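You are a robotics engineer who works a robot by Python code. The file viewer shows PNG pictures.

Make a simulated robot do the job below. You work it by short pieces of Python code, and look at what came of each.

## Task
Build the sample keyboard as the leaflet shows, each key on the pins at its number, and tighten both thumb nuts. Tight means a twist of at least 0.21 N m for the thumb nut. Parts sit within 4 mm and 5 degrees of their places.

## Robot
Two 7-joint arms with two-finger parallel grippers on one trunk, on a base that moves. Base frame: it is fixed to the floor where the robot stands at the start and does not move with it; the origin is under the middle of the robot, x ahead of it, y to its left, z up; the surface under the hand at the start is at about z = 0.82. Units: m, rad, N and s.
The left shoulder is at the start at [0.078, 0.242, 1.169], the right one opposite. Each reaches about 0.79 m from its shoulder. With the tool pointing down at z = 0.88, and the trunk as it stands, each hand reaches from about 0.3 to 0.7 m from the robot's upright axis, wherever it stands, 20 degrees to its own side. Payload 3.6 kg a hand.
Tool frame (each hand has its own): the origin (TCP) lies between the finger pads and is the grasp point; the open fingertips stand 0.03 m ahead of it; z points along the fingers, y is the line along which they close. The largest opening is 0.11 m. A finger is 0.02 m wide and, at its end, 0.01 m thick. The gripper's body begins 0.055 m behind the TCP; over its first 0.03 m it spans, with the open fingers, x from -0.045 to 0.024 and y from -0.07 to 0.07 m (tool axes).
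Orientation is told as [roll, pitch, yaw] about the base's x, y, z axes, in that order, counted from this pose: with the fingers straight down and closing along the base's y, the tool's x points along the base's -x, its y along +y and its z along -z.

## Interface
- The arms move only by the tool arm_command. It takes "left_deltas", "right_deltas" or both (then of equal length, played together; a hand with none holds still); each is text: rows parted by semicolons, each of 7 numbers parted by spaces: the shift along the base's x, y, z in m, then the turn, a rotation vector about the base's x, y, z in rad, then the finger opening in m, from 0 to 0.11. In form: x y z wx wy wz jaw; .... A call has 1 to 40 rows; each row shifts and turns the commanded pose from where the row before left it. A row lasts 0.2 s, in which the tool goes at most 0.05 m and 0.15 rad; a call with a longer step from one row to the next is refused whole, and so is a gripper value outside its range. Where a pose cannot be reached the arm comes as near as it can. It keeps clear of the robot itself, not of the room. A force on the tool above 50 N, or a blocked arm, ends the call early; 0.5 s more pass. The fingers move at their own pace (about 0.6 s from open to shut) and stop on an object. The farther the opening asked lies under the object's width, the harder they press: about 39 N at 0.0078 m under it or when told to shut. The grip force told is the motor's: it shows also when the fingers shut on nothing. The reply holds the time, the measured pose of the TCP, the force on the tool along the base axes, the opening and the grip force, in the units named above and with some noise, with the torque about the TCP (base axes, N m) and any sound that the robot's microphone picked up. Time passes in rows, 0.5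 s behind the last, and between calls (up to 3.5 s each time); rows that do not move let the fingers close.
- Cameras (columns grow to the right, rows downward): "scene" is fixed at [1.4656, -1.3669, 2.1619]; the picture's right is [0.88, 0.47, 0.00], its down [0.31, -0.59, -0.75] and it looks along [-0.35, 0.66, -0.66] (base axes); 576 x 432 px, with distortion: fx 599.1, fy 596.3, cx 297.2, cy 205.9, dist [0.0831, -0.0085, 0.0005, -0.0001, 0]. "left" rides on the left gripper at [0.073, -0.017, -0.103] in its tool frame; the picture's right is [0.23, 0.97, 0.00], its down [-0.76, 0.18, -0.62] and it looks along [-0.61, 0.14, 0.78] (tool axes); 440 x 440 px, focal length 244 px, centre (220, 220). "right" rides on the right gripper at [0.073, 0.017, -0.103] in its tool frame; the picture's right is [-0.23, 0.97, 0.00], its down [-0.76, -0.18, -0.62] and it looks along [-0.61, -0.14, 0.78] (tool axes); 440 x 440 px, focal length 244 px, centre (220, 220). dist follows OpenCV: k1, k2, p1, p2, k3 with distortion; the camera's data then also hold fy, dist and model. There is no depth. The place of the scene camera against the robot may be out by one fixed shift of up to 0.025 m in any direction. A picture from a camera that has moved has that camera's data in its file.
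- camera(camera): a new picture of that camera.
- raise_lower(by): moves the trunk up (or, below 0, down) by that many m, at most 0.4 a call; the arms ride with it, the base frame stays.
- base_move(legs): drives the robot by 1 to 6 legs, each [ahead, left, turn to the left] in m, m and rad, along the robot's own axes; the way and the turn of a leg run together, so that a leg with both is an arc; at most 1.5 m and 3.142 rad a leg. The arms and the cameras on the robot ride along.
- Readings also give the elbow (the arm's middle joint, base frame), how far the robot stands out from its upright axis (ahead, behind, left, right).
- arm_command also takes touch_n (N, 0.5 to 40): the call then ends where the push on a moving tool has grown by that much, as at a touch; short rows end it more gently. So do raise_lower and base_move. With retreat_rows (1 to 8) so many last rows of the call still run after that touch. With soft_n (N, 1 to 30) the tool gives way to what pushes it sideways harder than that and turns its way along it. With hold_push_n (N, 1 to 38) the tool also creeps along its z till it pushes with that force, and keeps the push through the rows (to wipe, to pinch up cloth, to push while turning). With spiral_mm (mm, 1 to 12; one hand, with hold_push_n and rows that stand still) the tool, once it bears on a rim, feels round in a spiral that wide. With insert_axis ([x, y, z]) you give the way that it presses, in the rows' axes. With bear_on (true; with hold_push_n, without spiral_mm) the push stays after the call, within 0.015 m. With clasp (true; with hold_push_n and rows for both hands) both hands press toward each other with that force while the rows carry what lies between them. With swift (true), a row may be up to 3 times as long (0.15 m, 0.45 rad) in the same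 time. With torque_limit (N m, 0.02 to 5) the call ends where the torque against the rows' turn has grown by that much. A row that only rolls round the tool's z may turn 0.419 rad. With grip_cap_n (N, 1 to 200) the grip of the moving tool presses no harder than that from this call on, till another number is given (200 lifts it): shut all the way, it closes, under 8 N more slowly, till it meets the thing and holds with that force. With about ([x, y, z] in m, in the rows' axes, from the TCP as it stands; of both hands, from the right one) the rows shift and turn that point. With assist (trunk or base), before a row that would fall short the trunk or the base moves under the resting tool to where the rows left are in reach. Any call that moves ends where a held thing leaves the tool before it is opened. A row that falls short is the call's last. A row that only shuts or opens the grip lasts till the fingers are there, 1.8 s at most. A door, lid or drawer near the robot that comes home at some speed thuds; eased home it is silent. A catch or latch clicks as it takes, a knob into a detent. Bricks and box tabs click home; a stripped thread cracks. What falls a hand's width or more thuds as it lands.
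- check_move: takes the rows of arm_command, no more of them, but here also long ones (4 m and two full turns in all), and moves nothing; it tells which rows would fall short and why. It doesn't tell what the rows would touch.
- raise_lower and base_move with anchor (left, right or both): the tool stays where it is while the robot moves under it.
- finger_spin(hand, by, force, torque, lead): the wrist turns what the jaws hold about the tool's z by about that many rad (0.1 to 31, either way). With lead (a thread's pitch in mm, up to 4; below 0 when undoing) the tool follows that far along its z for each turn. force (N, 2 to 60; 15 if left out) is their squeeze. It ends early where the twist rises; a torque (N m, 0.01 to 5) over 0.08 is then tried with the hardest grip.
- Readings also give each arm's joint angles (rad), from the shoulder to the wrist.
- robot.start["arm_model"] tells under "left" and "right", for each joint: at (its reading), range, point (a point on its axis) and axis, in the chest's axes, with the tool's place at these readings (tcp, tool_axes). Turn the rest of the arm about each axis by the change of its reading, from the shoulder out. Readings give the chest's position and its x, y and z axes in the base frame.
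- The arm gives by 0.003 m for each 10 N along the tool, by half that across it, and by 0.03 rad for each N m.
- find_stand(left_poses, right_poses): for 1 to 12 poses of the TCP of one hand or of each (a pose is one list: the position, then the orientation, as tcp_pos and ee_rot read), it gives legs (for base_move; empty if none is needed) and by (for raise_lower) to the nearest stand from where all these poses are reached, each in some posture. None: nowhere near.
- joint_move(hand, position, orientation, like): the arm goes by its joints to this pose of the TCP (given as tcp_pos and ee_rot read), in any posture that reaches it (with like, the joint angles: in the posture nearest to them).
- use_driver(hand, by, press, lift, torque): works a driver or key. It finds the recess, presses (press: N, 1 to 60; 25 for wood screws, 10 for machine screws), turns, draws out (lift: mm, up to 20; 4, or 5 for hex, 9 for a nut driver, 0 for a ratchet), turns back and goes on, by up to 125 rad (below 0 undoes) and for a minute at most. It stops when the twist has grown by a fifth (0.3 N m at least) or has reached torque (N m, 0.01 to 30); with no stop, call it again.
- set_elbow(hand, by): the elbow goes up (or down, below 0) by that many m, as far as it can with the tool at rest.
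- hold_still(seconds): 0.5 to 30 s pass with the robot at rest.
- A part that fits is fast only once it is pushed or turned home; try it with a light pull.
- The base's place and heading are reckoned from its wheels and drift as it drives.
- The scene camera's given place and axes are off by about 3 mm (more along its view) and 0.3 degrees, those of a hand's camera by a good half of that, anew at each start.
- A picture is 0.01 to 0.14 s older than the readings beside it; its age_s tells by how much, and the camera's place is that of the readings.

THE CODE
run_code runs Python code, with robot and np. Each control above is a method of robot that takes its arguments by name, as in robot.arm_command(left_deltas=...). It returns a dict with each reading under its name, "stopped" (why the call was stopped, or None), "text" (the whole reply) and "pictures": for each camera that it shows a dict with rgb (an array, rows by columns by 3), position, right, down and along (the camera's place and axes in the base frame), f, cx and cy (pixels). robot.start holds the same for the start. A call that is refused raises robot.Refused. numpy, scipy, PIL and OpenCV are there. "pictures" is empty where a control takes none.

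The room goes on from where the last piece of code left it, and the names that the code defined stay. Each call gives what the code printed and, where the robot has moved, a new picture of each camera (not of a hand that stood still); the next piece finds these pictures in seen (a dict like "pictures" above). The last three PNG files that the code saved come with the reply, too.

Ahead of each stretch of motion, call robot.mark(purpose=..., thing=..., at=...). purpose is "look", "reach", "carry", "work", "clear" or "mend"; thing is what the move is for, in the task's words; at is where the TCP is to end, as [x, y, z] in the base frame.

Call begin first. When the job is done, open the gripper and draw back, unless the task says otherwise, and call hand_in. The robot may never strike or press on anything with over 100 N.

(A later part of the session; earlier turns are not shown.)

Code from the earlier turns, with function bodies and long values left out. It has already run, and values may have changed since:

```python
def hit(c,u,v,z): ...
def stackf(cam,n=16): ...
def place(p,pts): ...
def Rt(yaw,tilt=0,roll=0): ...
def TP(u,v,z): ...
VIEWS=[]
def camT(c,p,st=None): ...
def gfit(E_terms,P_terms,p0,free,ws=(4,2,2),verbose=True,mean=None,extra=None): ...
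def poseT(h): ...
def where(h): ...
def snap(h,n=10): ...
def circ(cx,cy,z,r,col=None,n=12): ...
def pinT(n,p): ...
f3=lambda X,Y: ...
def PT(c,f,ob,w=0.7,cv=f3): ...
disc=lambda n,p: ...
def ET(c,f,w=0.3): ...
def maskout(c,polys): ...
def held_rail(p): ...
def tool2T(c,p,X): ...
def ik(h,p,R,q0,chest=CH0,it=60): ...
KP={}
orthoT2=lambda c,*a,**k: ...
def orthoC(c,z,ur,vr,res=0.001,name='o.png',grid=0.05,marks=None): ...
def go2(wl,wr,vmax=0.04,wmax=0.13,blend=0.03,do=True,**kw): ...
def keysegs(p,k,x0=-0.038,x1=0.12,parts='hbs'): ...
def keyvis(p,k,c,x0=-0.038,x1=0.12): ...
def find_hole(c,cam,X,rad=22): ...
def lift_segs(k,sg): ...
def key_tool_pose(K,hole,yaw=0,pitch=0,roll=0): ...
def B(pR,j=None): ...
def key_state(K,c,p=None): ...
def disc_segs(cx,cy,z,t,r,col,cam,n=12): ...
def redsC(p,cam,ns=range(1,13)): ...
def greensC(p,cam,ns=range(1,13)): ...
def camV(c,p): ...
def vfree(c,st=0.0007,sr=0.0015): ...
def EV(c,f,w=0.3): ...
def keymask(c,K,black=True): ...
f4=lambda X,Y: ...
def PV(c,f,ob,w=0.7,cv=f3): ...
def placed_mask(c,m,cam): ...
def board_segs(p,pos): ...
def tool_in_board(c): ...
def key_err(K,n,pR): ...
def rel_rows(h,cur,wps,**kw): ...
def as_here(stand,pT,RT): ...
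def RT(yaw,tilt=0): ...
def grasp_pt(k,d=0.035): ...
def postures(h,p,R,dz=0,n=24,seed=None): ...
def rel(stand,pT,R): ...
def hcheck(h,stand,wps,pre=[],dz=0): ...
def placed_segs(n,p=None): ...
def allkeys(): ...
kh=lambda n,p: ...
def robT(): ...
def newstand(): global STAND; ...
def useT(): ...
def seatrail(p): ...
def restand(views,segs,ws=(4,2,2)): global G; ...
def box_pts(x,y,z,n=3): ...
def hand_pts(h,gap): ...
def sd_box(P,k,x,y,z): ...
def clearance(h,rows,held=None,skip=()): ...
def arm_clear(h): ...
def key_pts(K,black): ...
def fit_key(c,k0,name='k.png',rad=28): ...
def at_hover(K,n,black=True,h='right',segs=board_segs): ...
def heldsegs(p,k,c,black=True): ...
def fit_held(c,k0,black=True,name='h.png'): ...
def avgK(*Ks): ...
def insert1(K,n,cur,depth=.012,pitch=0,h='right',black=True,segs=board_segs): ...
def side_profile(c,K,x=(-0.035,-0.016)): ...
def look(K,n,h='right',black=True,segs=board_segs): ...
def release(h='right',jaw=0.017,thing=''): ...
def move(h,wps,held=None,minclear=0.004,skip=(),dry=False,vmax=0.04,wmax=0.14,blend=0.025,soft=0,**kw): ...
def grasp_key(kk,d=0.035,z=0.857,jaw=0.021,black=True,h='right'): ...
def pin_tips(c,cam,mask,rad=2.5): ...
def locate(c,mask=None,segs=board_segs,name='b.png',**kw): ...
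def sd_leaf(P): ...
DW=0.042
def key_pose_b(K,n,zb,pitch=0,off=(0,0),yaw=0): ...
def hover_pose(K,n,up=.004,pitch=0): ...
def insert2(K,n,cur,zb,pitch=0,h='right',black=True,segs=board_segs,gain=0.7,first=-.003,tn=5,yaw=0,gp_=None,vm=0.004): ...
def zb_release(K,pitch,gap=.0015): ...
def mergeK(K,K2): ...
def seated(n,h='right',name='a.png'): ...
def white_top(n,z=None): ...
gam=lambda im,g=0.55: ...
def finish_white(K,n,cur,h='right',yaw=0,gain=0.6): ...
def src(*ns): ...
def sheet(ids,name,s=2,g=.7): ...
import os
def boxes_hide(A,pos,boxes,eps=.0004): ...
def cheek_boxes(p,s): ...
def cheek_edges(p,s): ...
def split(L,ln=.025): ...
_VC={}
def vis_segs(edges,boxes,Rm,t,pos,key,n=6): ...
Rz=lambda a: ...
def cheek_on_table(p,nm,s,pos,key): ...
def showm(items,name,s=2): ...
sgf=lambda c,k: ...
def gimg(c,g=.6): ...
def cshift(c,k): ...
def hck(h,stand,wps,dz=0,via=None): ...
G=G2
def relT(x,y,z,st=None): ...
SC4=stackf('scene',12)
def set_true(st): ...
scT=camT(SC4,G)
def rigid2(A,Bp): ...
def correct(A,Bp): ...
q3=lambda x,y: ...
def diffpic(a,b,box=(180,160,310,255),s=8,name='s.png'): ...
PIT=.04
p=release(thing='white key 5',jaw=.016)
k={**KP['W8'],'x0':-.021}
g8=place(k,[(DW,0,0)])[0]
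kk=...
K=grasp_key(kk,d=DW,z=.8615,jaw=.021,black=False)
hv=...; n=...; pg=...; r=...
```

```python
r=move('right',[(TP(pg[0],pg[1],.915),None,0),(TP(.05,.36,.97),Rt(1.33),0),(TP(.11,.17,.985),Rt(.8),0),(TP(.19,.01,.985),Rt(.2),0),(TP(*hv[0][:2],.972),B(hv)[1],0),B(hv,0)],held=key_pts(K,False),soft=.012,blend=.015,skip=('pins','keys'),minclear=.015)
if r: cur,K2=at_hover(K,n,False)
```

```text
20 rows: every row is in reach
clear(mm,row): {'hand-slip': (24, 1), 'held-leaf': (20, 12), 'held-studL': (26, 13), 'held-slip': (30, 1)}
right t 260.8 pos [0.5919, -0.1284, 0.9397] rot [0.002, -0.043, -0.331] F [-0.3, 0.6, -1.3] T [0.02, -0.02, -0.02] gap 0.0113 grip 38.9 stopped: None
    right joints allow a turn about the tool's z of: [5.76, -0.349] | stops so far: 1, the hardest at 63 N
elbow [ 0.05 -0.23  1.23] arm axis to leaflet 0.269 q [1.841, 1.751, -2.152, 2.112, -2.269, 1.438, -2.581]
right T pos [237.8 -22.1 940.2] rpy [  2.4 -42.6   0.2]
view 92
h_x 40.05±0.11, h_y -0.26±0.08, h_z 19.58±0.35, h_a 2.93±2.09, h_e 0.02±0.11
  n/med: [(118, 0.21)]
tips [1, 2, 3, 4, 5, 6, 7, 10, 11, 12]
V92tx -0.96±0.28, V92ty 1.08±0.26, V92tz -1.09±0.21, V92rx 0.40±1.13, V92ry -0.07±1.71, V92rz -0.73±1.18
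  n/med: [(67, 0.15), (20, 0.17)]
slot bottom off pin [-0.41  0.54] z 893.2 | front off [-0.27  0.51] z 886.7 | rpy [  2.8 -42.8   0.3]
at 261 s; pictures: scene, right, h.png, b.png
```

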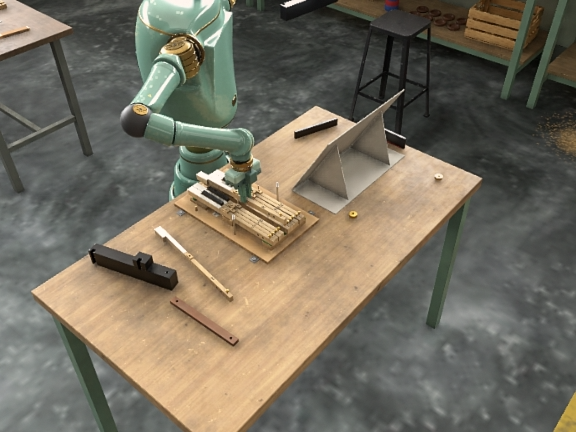

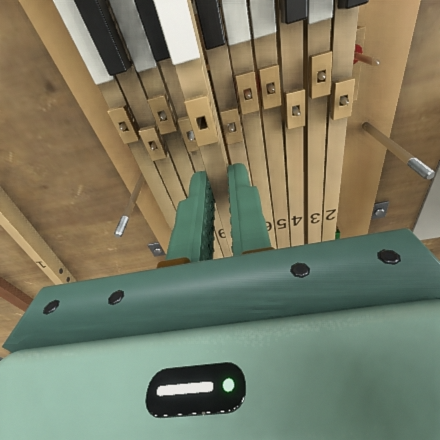

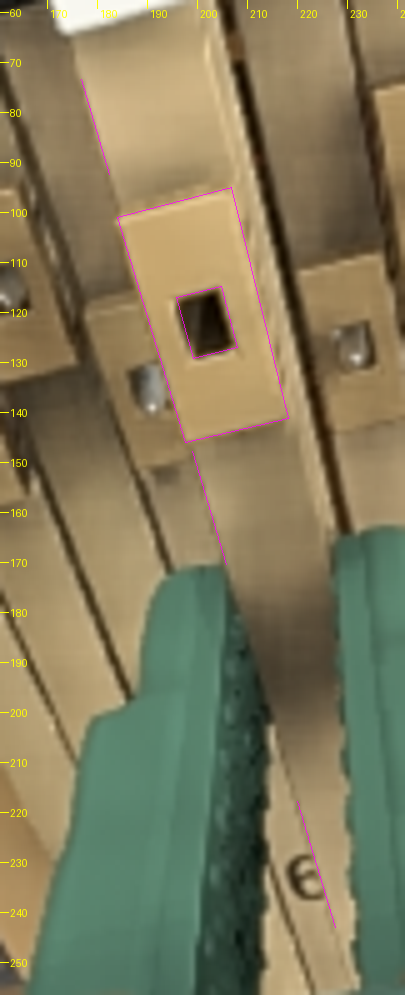

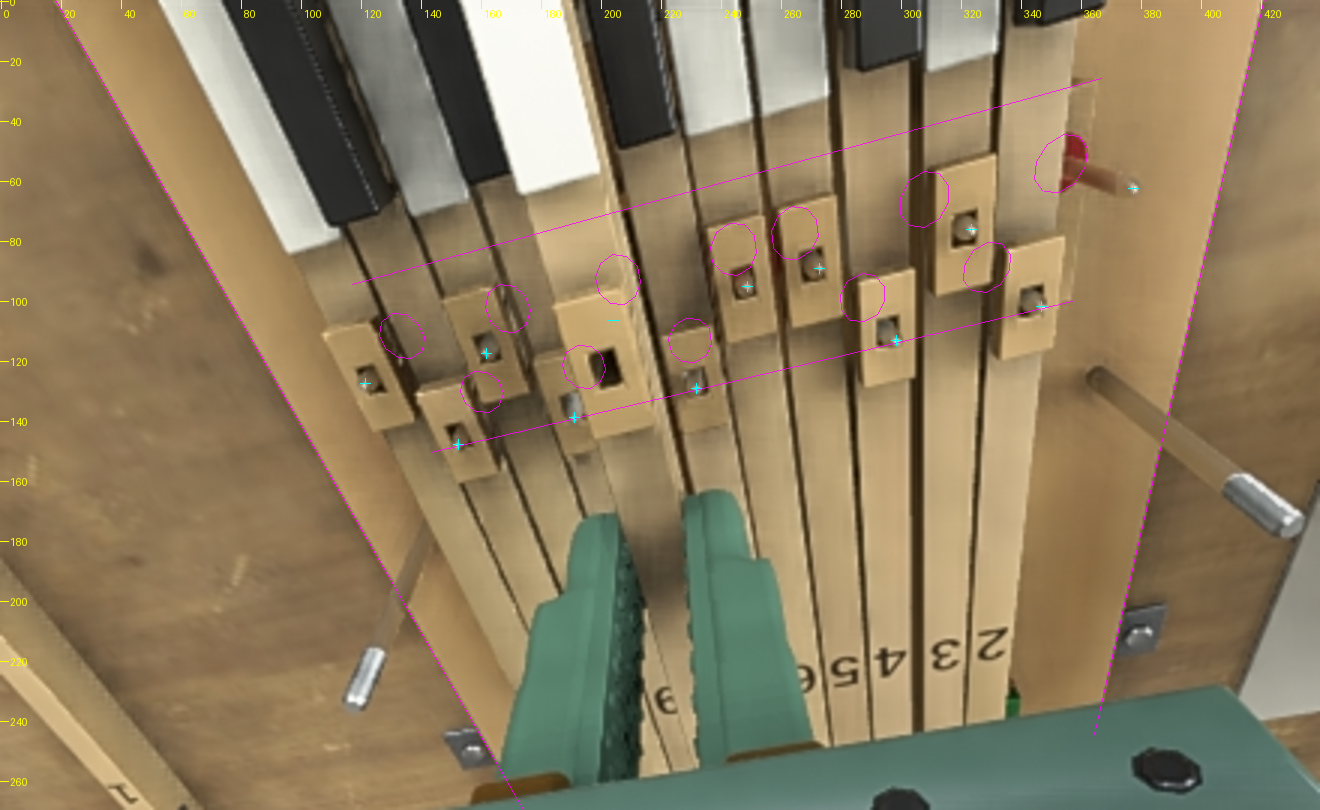

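```python
K=mergeK(K,K2); print(K)
s0=stackf('scene',12)
r,cur=insert2(K,n,cur,.8872,PIT,black=False,gain=0,gp_=.75,first=-.001,tn=4)
```

```text
{'x': 0.039943011690449746, 'y': -0.0002872355909825022, 'z': 0.0195473418185456, 'r': 0.0, 'p': -0.00010528018465882916, 'a': 0.002172917927238195, 'e': 4.255387342127529e-05}
right t 261.8 pos [0.5927, -0.1301, 0.9321] rot [0.001, -0.046, -0.333] F [0.1, 0.0, -1.2] T [-0.07, 0.02, -0.04] gap 0.0113 grip 38.9 stopped: None
    right joints allow a turn about the tool's z of: [5.585, -0.349] | stops so far: 1, the hardest at 63 N
view 93
tips [1, 2, 3, 4, 5, 6, 7, 10, 11, 12]
V93tx -0.46±0.27, V93ty 1.23±0.25, V93tz -1.10±0.21, V93rx -0.33±1.11, V93ry 0.26±1.70, V93rz -1.37±1.17
  n/med: [(64, 0.17), (20, 0.21)]
slot bottom off pin [ 1.01 -0.09] z 886.7 | front off [ 1.16 -0.14] z 880.0 | rpy [  3.8 -44.1   0.4]
force in frame axes [ 0.1  0.  -1.2] torque [-0.07 -0.   -0.04] fingertip z 902.3
at 262 s; pictures: scene, right, b.png, h.png
```

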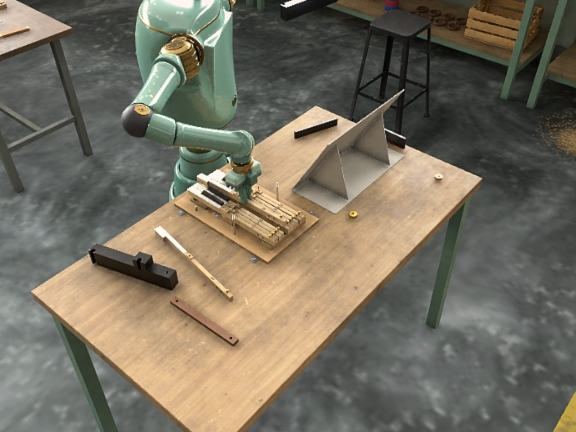

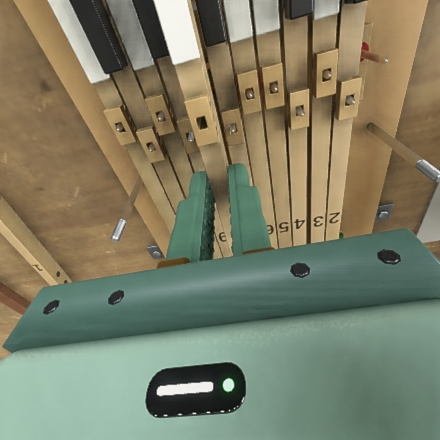

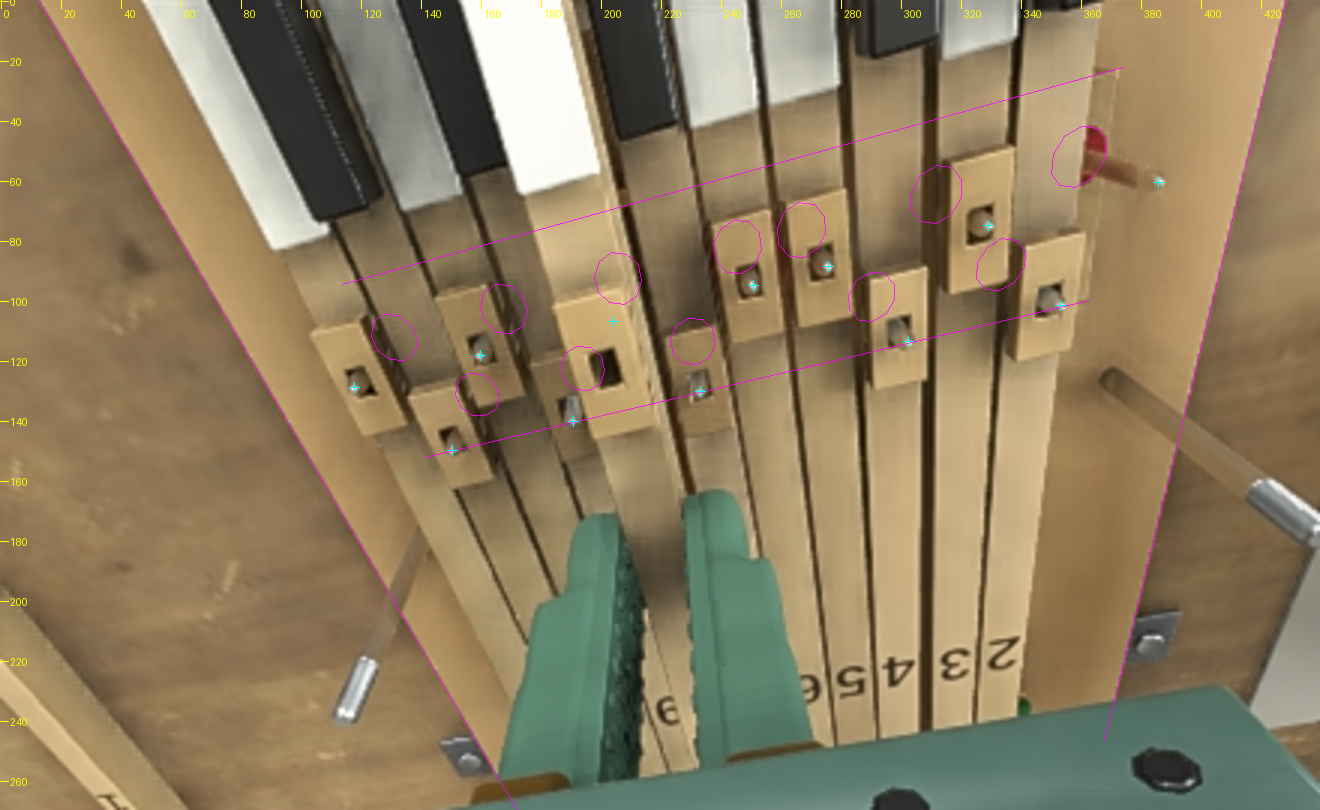

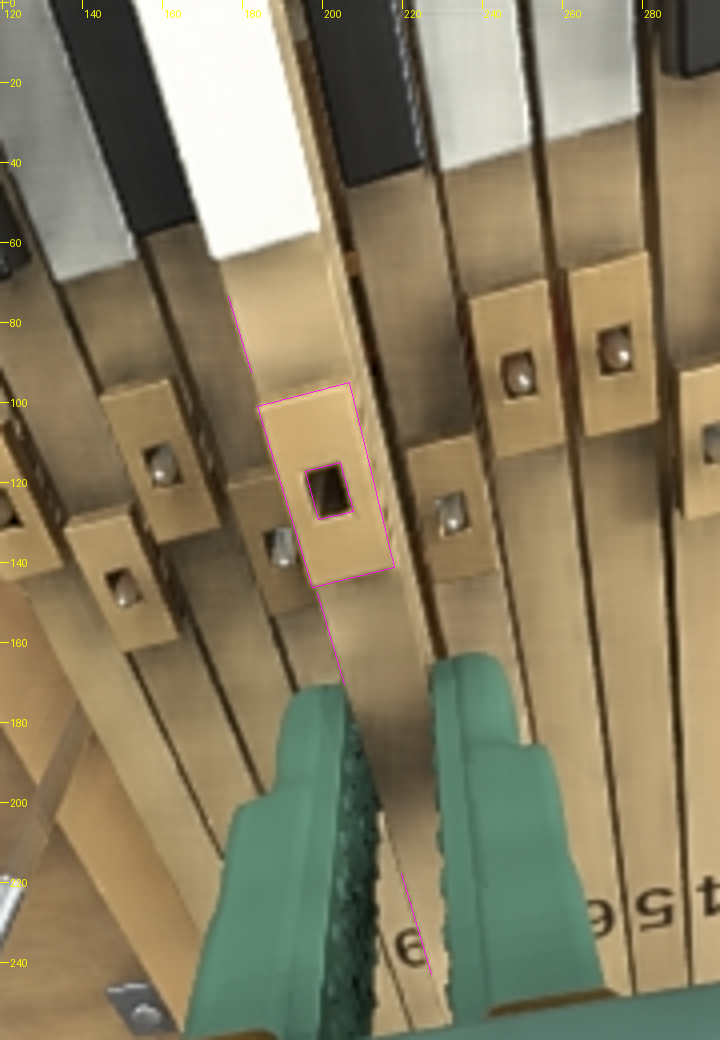

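```python
r,cur=insert2(K,n,cur,.8775,PIT,black=False,gain=0,gp_=.7,first=0,tn=6,vm=.003)
s1=stackf('scene',12); diffpic(s0,s1,s=7)
```

```text
right t 263.2 pos [0.5944, -0.1307, 0.9225] rot [0.001, -0.044, -0.334] F [-0.2, -0.9, -0.7] T [0.0, 0.02, 0.0] gap 0.0113 grip 39.1 stopped: None
    right joints allow a turn about the tool's z of: [5.585, -0.349] | stops so far: 1, the hardest at 63 N
view 94
tips [1, 2, 3, 4, 5, 6, 7, 9, 10, 11, 12]
V94tx -0.15±0.25, V94ty 2.68±0.22, V94tz 0.64±0.20, V94rx 0.55±1.06, V94ry -0.30±1.70, V94rz -0.78±1.12
  n/med: [(62, 0.14), (22, 0.16)]
slot bottom off pin [ 0.36 -0.79] z 877.1 | front off [ 0.51 -0.79] z 870.5 | rpy [  2.2 -43.9  -0. ]
force in frame axes [ 0.1 -0.9 -0.7] torque [-0.01  0.02  0.  ] fingertip z 892.8
at 263 s; pictures: scene, right, b.png, h.png, s.png
```

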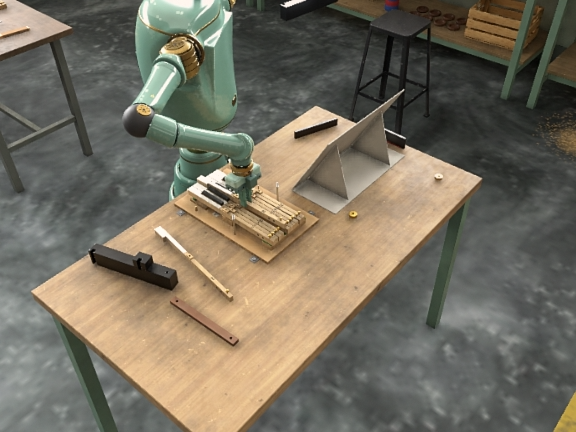

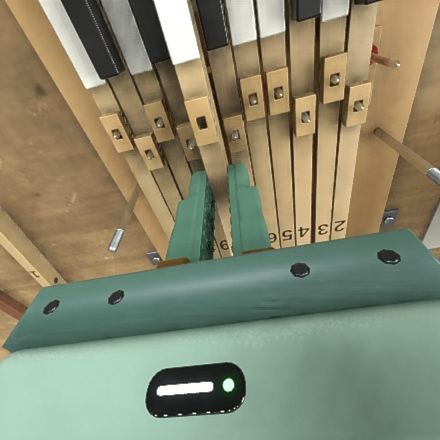

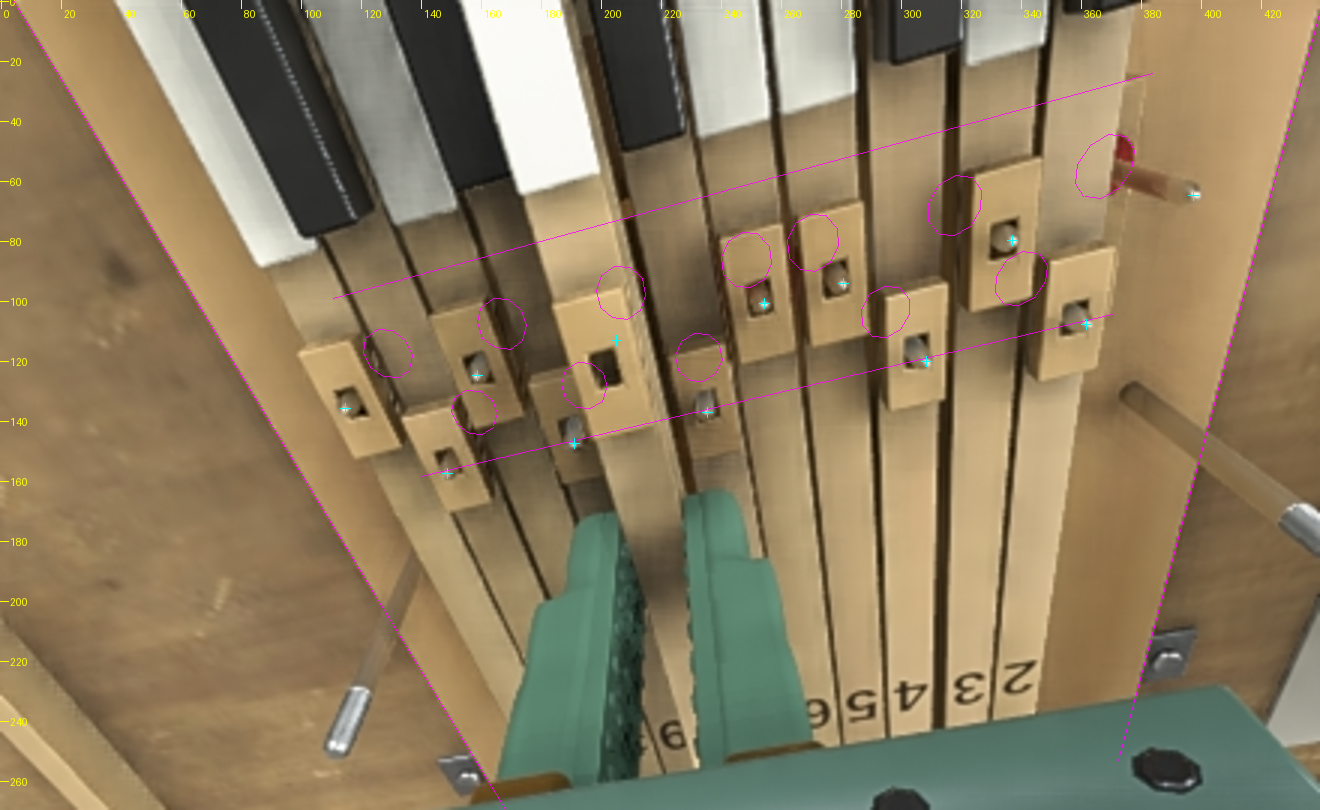

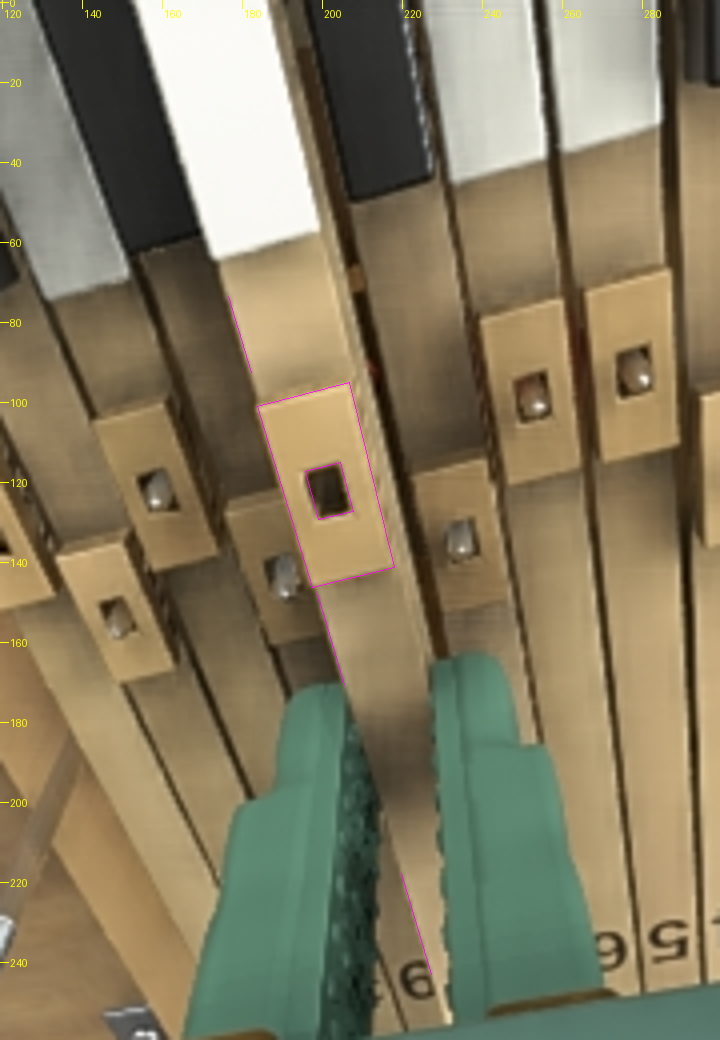

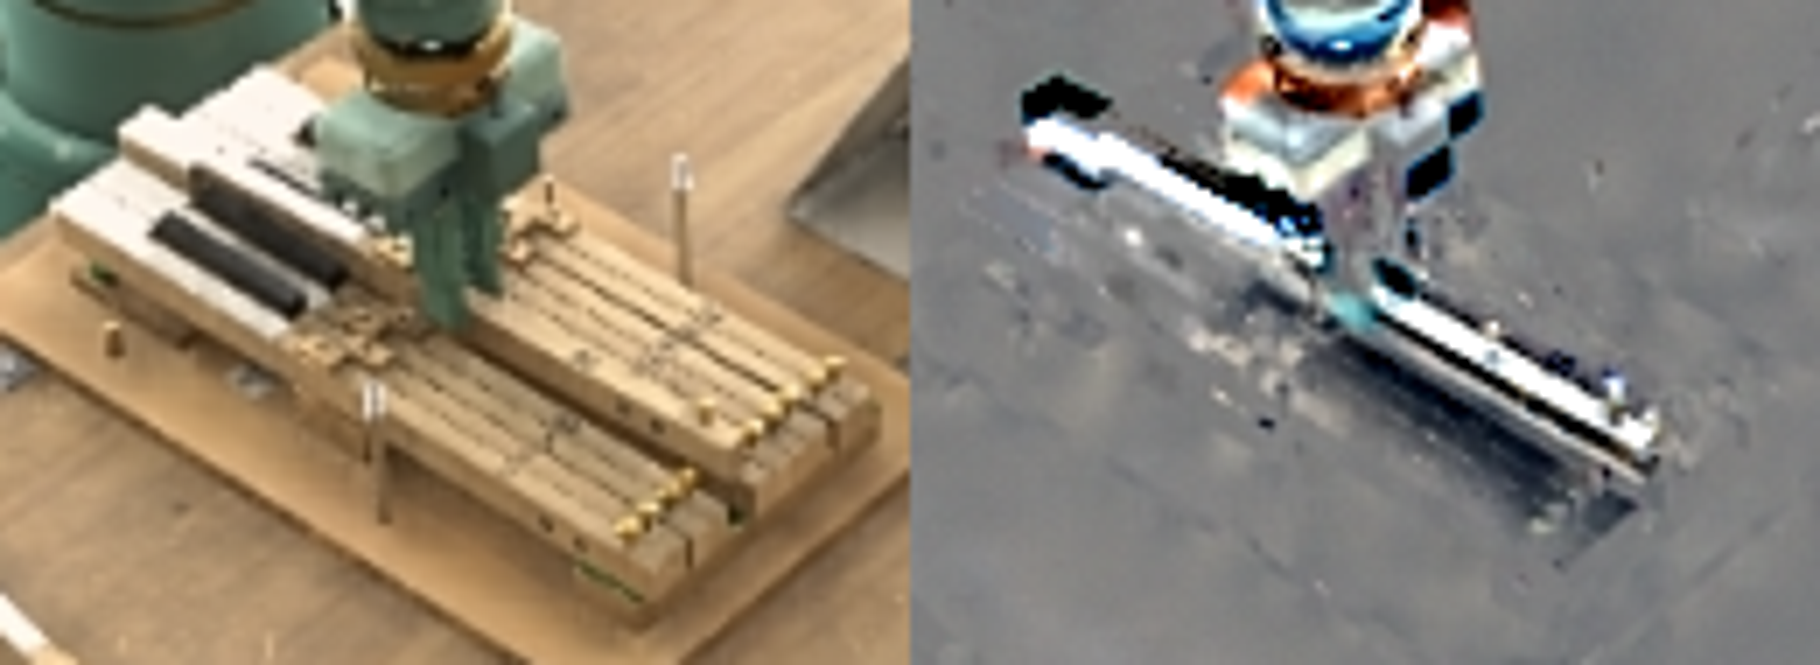

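```python
ok,cur=finish_white(K,n,cur,gain=0)
if ok: p=release(thing='white key 8',jaw=.016); seated(n)
```

```text
right t 265.2 pos [0.5927, -0.1298, 0.9084] rot [-0.001, -0.042, -0.331] F [-0.8, -0.3, -1.0] T [-0.06, 0.01, 0.02] gap 0.0113 grip 38.8 stopped: stopped in row 6 (right hand): the force on the tool changed by as much as was asked; the commanded pose now lies on the row's line, as far along as the tool got
    right joints allow a turn about the tool's z of: [5.585, -0.524] | stops so far: 1, the hardest at 63 N | stopped in row 6 (right hand): the force on the tool changed by as much as was asked; the commanded pose now lies on the row's line, as far along as the tool got
view 95
tips [1, 2, 3, 4, 5, 6, 7, 9, 10, 11, 12]
V95tx -0.33±0.22, V95ty 1.61±0.20, V95tz -0.93±0.18, V95rx 0.83±1.04, V95ry -0.66±1.69, V95rz 0.05±1.13
  n/med: [(51, 0.1), (22, 0.21)]
slot bottom off pin [ 1.19 -0.05] z 861.9 | front off [ 1.34 -0.4 ] z 855.2 | rpy [  0.9 -44.2   2.3]
force in frame axes [-0.7 -0.5 -1. ] torque [-0.06 -0.01  0.02] fingertip z 877.5
h_x 40.02±0.11, h_y -0.54±0.07, h_z 19.63±0.35, h_a 3.51±1.87, h_e 0.06±0.10
  n/med: [(115, 0.11)]
ok to release: False
at 265 s; pictures: scene, right, b.png, h.png
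```

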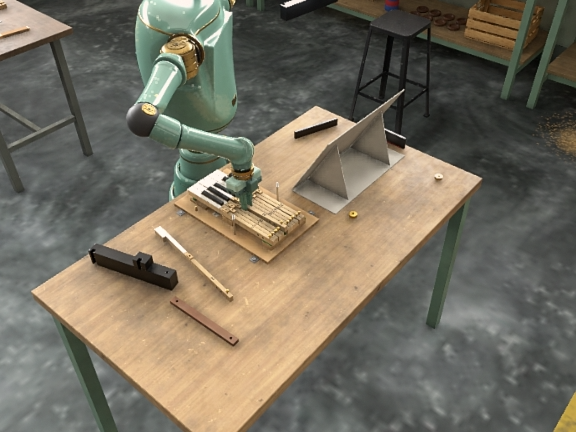

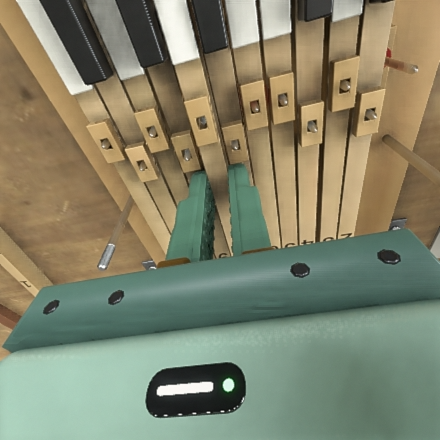

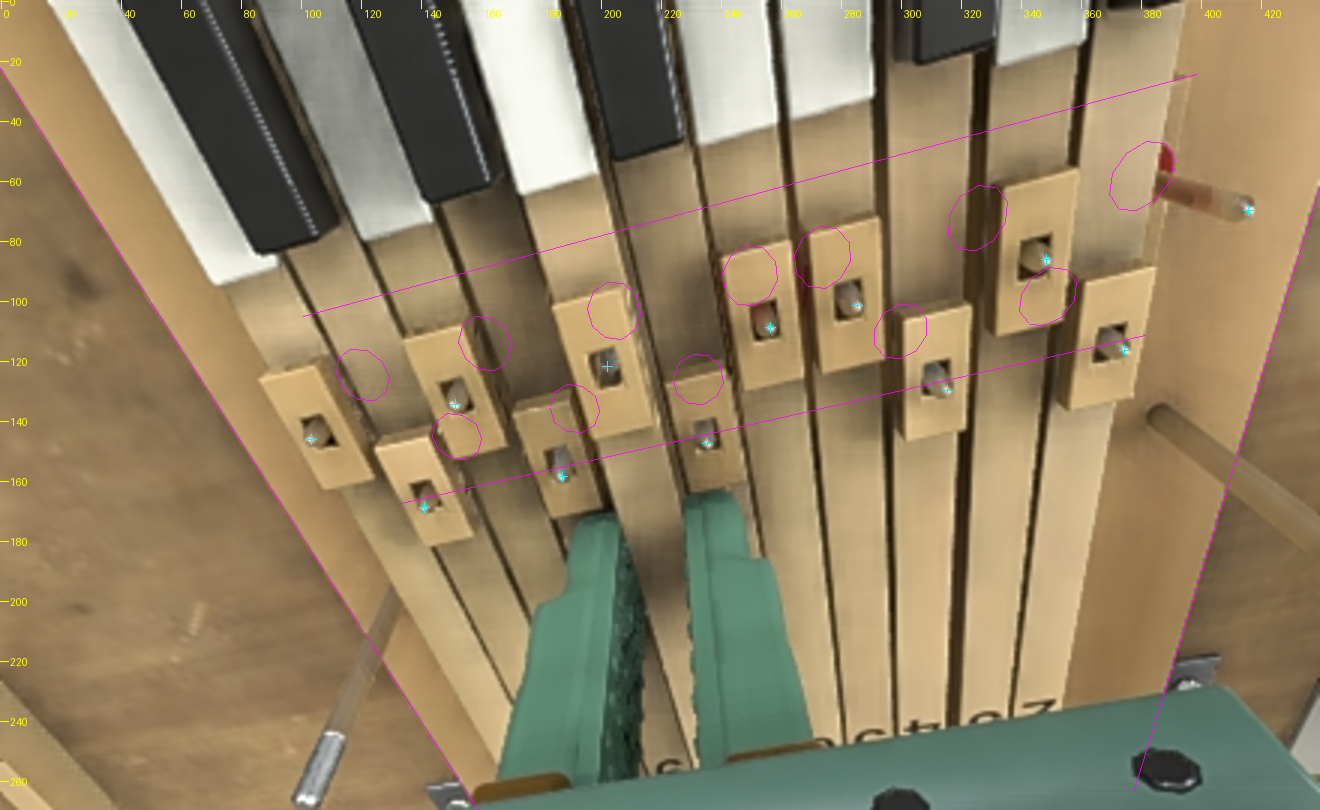

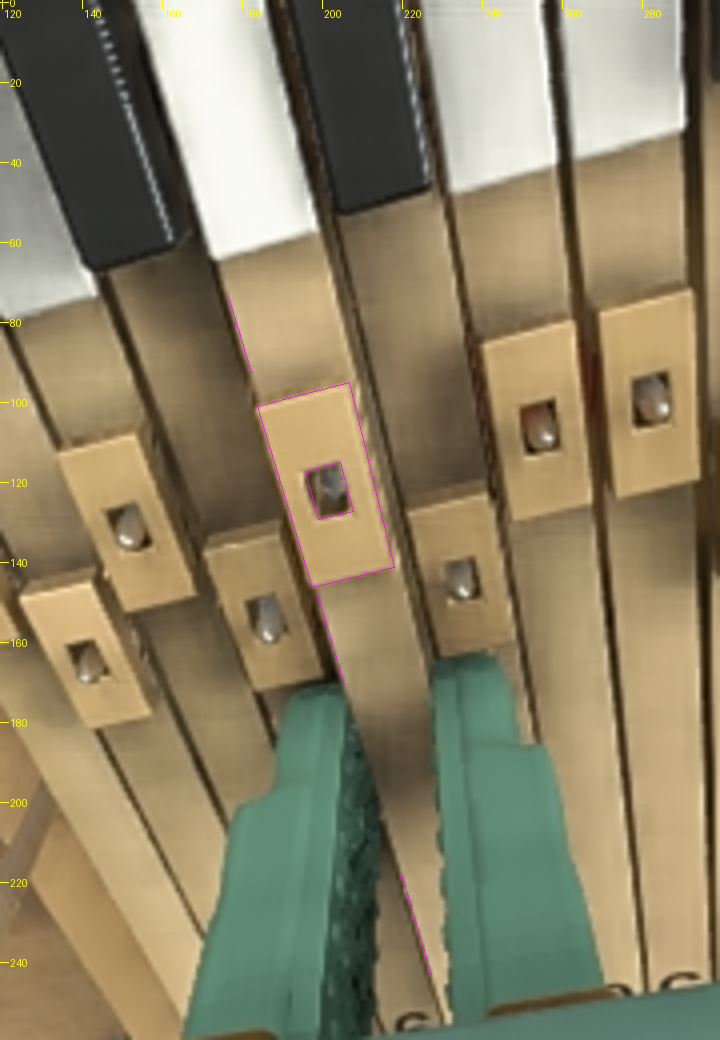

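```python
p=release(thing='white key 8',jaw=.016); seated(n)
```

```text
gap 0.0164 F [0.4, 0.3, -0.1]
view 96
tips [1, 2, 3, 4, 5, 6, 7, 8, 9, 10, 11, 12]
V96tx 0.87±0.22, V96ty 2.01±0.19, V96tz -0.66±0.19, V96rx -0.33±1.04, V96ry -0.58±1.72, V96rz -0.31±1.11
  n/med: [(51, 0.21), (24, 0.18)]
su_ -0.43±0.15, sv_ 0.20±0.10, sz_ 883.02±0.56
  n/med: [(98, 0.36)]
at 266 s; pictures: scene, right, a.png, s.png
```

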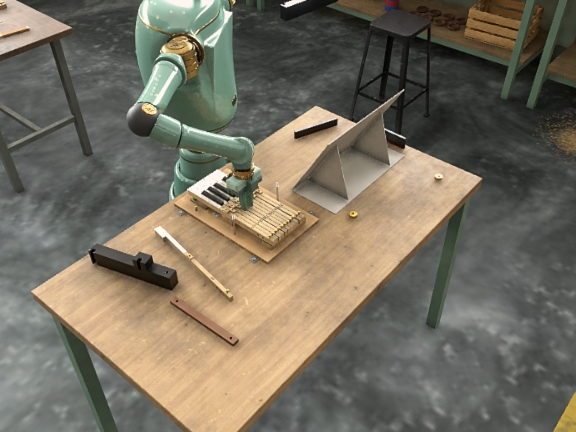

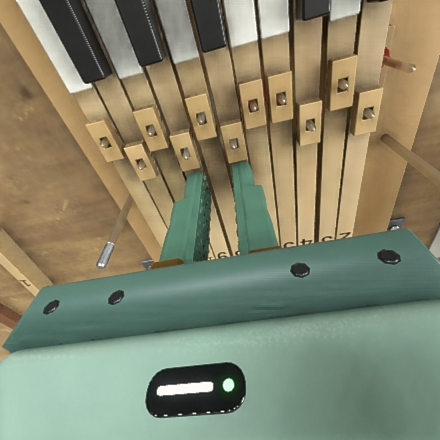

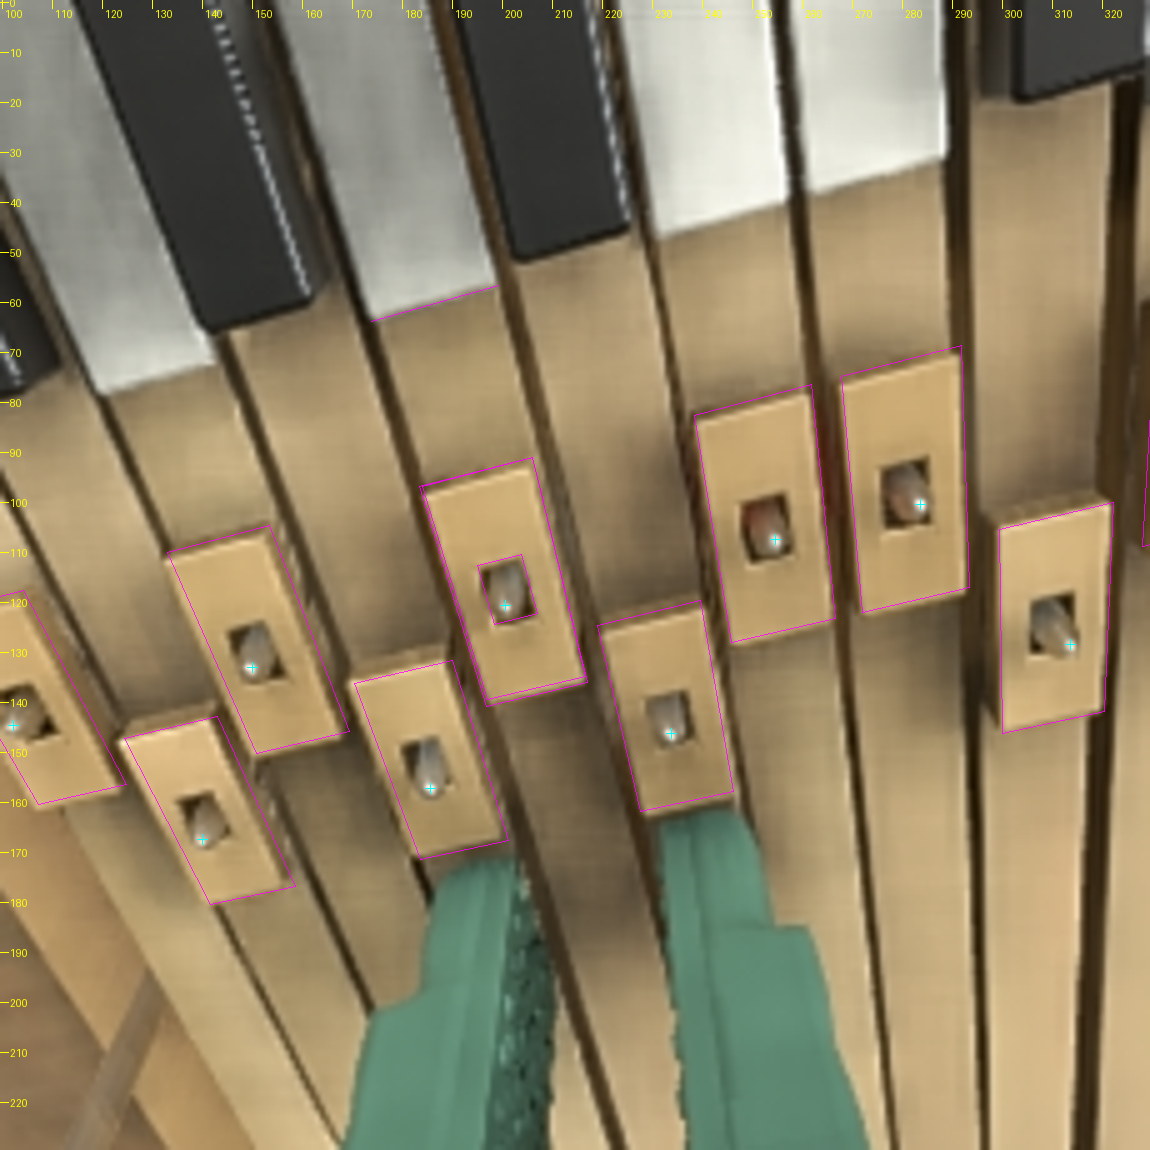

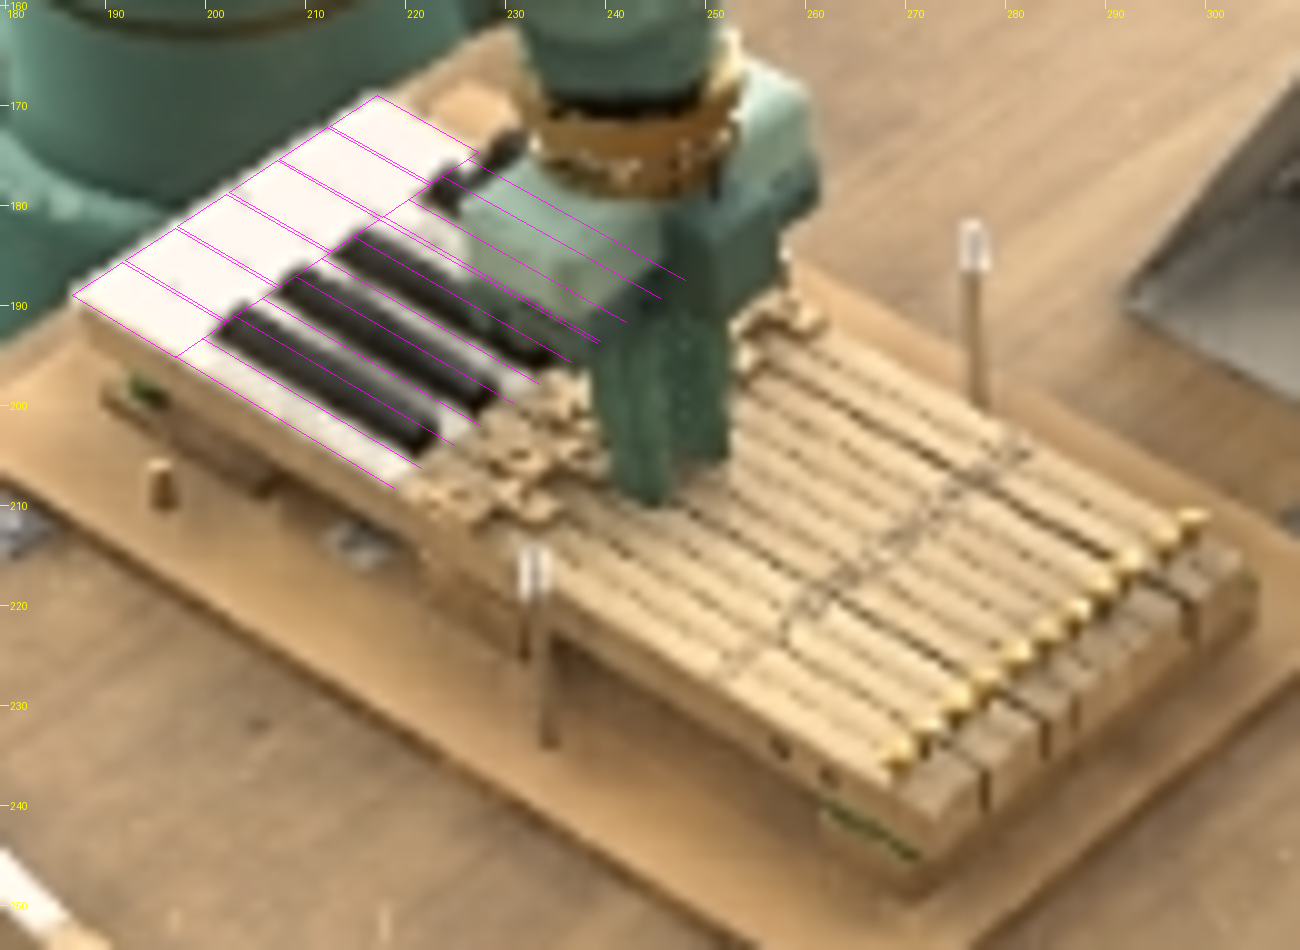

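```python
print(hit(scT,165.3,272.7,.8736),hit(scT,176,301,.827),hit(scT,232.5,339,.827),hit(scT,95,245,.8736))
X=hit(scT,165.3,272.7,.8736); G.update(C1u=float(X[0]),C1v=float(X[1]),C1a=.31)
sg1=lambda c,k:(lambda p:cheek_on_table(p,'C1',-1,camT(c,G)['position'],k))
vs=[SC4,VIEWS[10],VIEWS[22]]
_VC.clear()
showm([(camT(SC4,G),sg1(SC4,0)(G),(80,230,250,355),7)],'a.png')
showm([(camT(VIEWS[10],G),sg1(VIEWS[10],1)(G),(0,0,170,270),4),(camT(VIEWS[22],G),sg1(VIEWS[22],2)(G),(180,140,440,280),4)],'b.png'); os.remove('_t.png')
```

```text
[ 0.25254656 -0.37025264  0.8736    ] [ 0.32021782 -0.39830132  0.827     ] [ 0.53321719 -0.38957649  0.827     ] [ 0.00768084 -0.42836929  0.8736    ]
at 266 s; pictures: a.png, b.png
```

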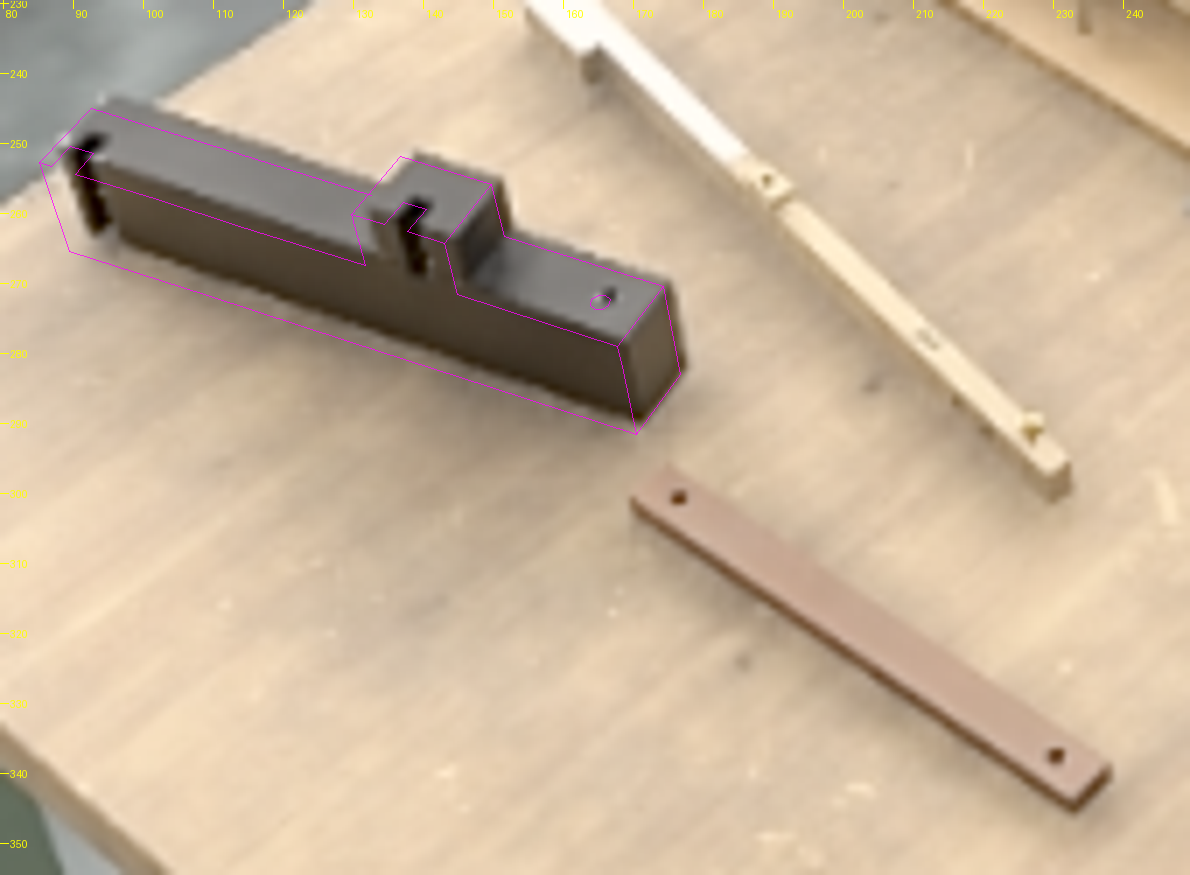

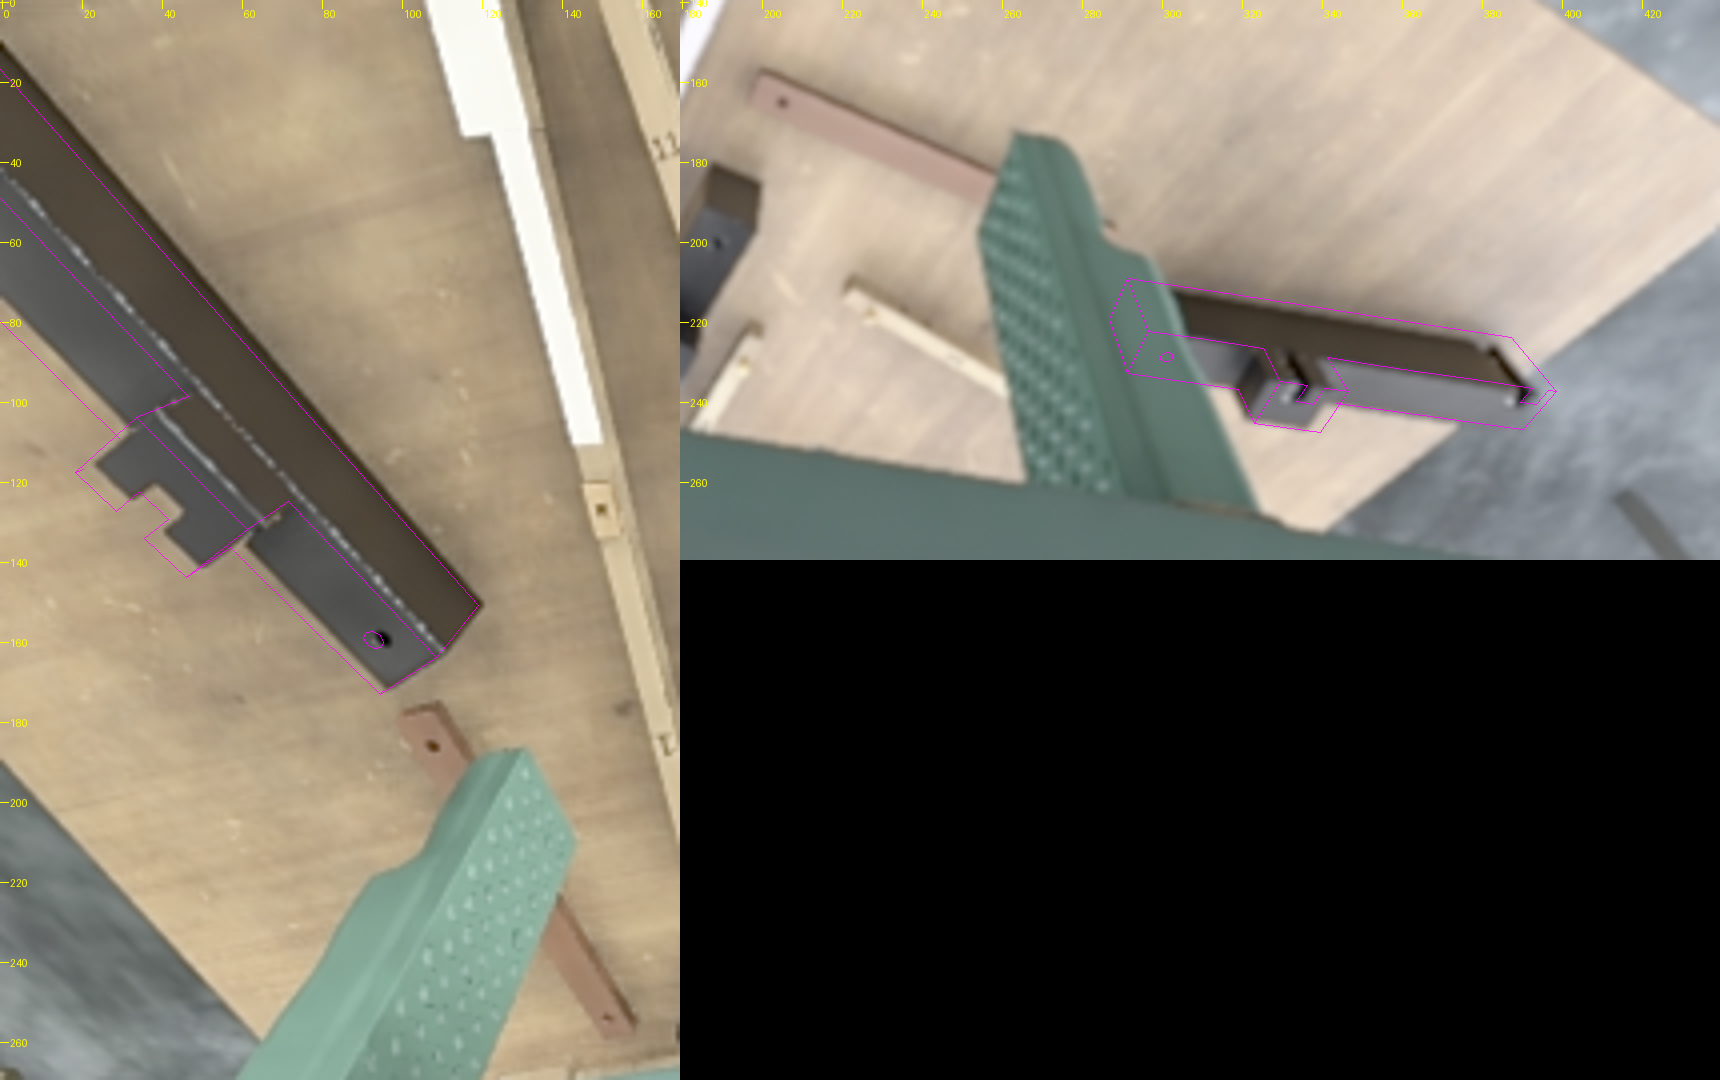

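```python
def box_edges(x,y,z):
    c=[np.array([a,b,d]) for a in x for b in y for d in z]
    return [(c[i],c[j]) for i in range(8) for j in range(i+1,8) if bin(i^j).count('1')==1]
def rail_edges(p): return box_edges((-p['srl'],p['srl']),(-p['srw'],p['srw']),(0,p['srh']))+circ(-p['sv'],0,p['srh'],p['srr'],n=8)+circ(p['sv'],0,p['srh'],p['srr'],n=8)
def rail_on_table(p,pos,key): return vis_segs(rail_edges(p),[((-p['srl'],p['srl']),(-p['srw'],p['srw']),(0,p['srh']))],Rz(p['SRa']),np.array([p['SRu'],p['SRv'],p['zt']]),pos,('SR',key))
A_=hit(scT,176.3,300.5,.828); B_=hit(scT,230.3,337.5,.828); print(A_,B_,np.linalg.norm(A_-B_))
G.update(SRu=(A_[0]+B_[0])/2,SRv=(A_[1]+B_[1])/2,SRa=float(np.arctan2(*(B_-A_)[1::-1])),srl=.12,srw=.012,srh=.009,srr=.0035)
G.update(C1u=G['C1u']+.001,C1v=G['C1v']+.003,C1a=.305); _VC.clear()
vs=[gimg(SC4),gimg(VIEWS[10]),gimg(VIEWS[22]),gimg(VIEWS[19])][:3]
for k_ in 'fgh': G.update({'e%s%s'%(k_,ax):0. for ax in 'xyz'})
sgr=lambda c,k:(lambda p:rail_on_table(p,camT(c,G)['position'],k))
tt=[(cshift(c,'fgh'[i]),(lambda p,c=c,i=i:sg1(c,i)(p)+sgr(c,i)(p)),0.3) for i,c in enumerate(vs)]
f_=dict(C1u=.005,C1v=.005,C1a=.03,SRu=.005,SRv=.005,SRa=.03,srl=.005,srw=.003,srh=.003,cb0=.001,cbh=.001); f_.update({'e%s%s'%(k_,ax):.0015 for k_ in 'fgh' for ax in 'xyz'})
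G2=gfit(tt,[],G,f_,ws=(3,2,2))
showm([(tt[0][0](G2),tt[0][1](G2),(80,230,250,355),6),(tt[1][0](G2),tt[1][1](G2),(0,0,170,270),4)],'a.png'); os.remove('_t.png')
```

```text
[ 0.32022744 -0.39703188  0.828     ] [ 0.52590921 -0.390339    0.828     ] 0.20579062755046987
C1u 253.73±1.02, C1v -365.77±0.95, C1a 291.29±2.08, SRu 424.83±1.02, SRv -392.26±0.93, SRa 38.27±3.31, srl 118.07±0.72, srw 10.18±0.24, srh 5.00±0.55, cb0 -99.26±0.39, cbh 83.20±0.44, efx 1.26±1.09, efy -0.81±0.96, efz -0.46±1.19, egx 0.96±1.00, egy 1.17±0.97, egz 1.88±0.96, ehx -2.40±1.06, ehy -0.63±0.95, ehz 2.28±1.02
  n/med: [(309, 0.26), (366, 0.34), (208, 0.42)]
at 266 s; pictures: a.png
```

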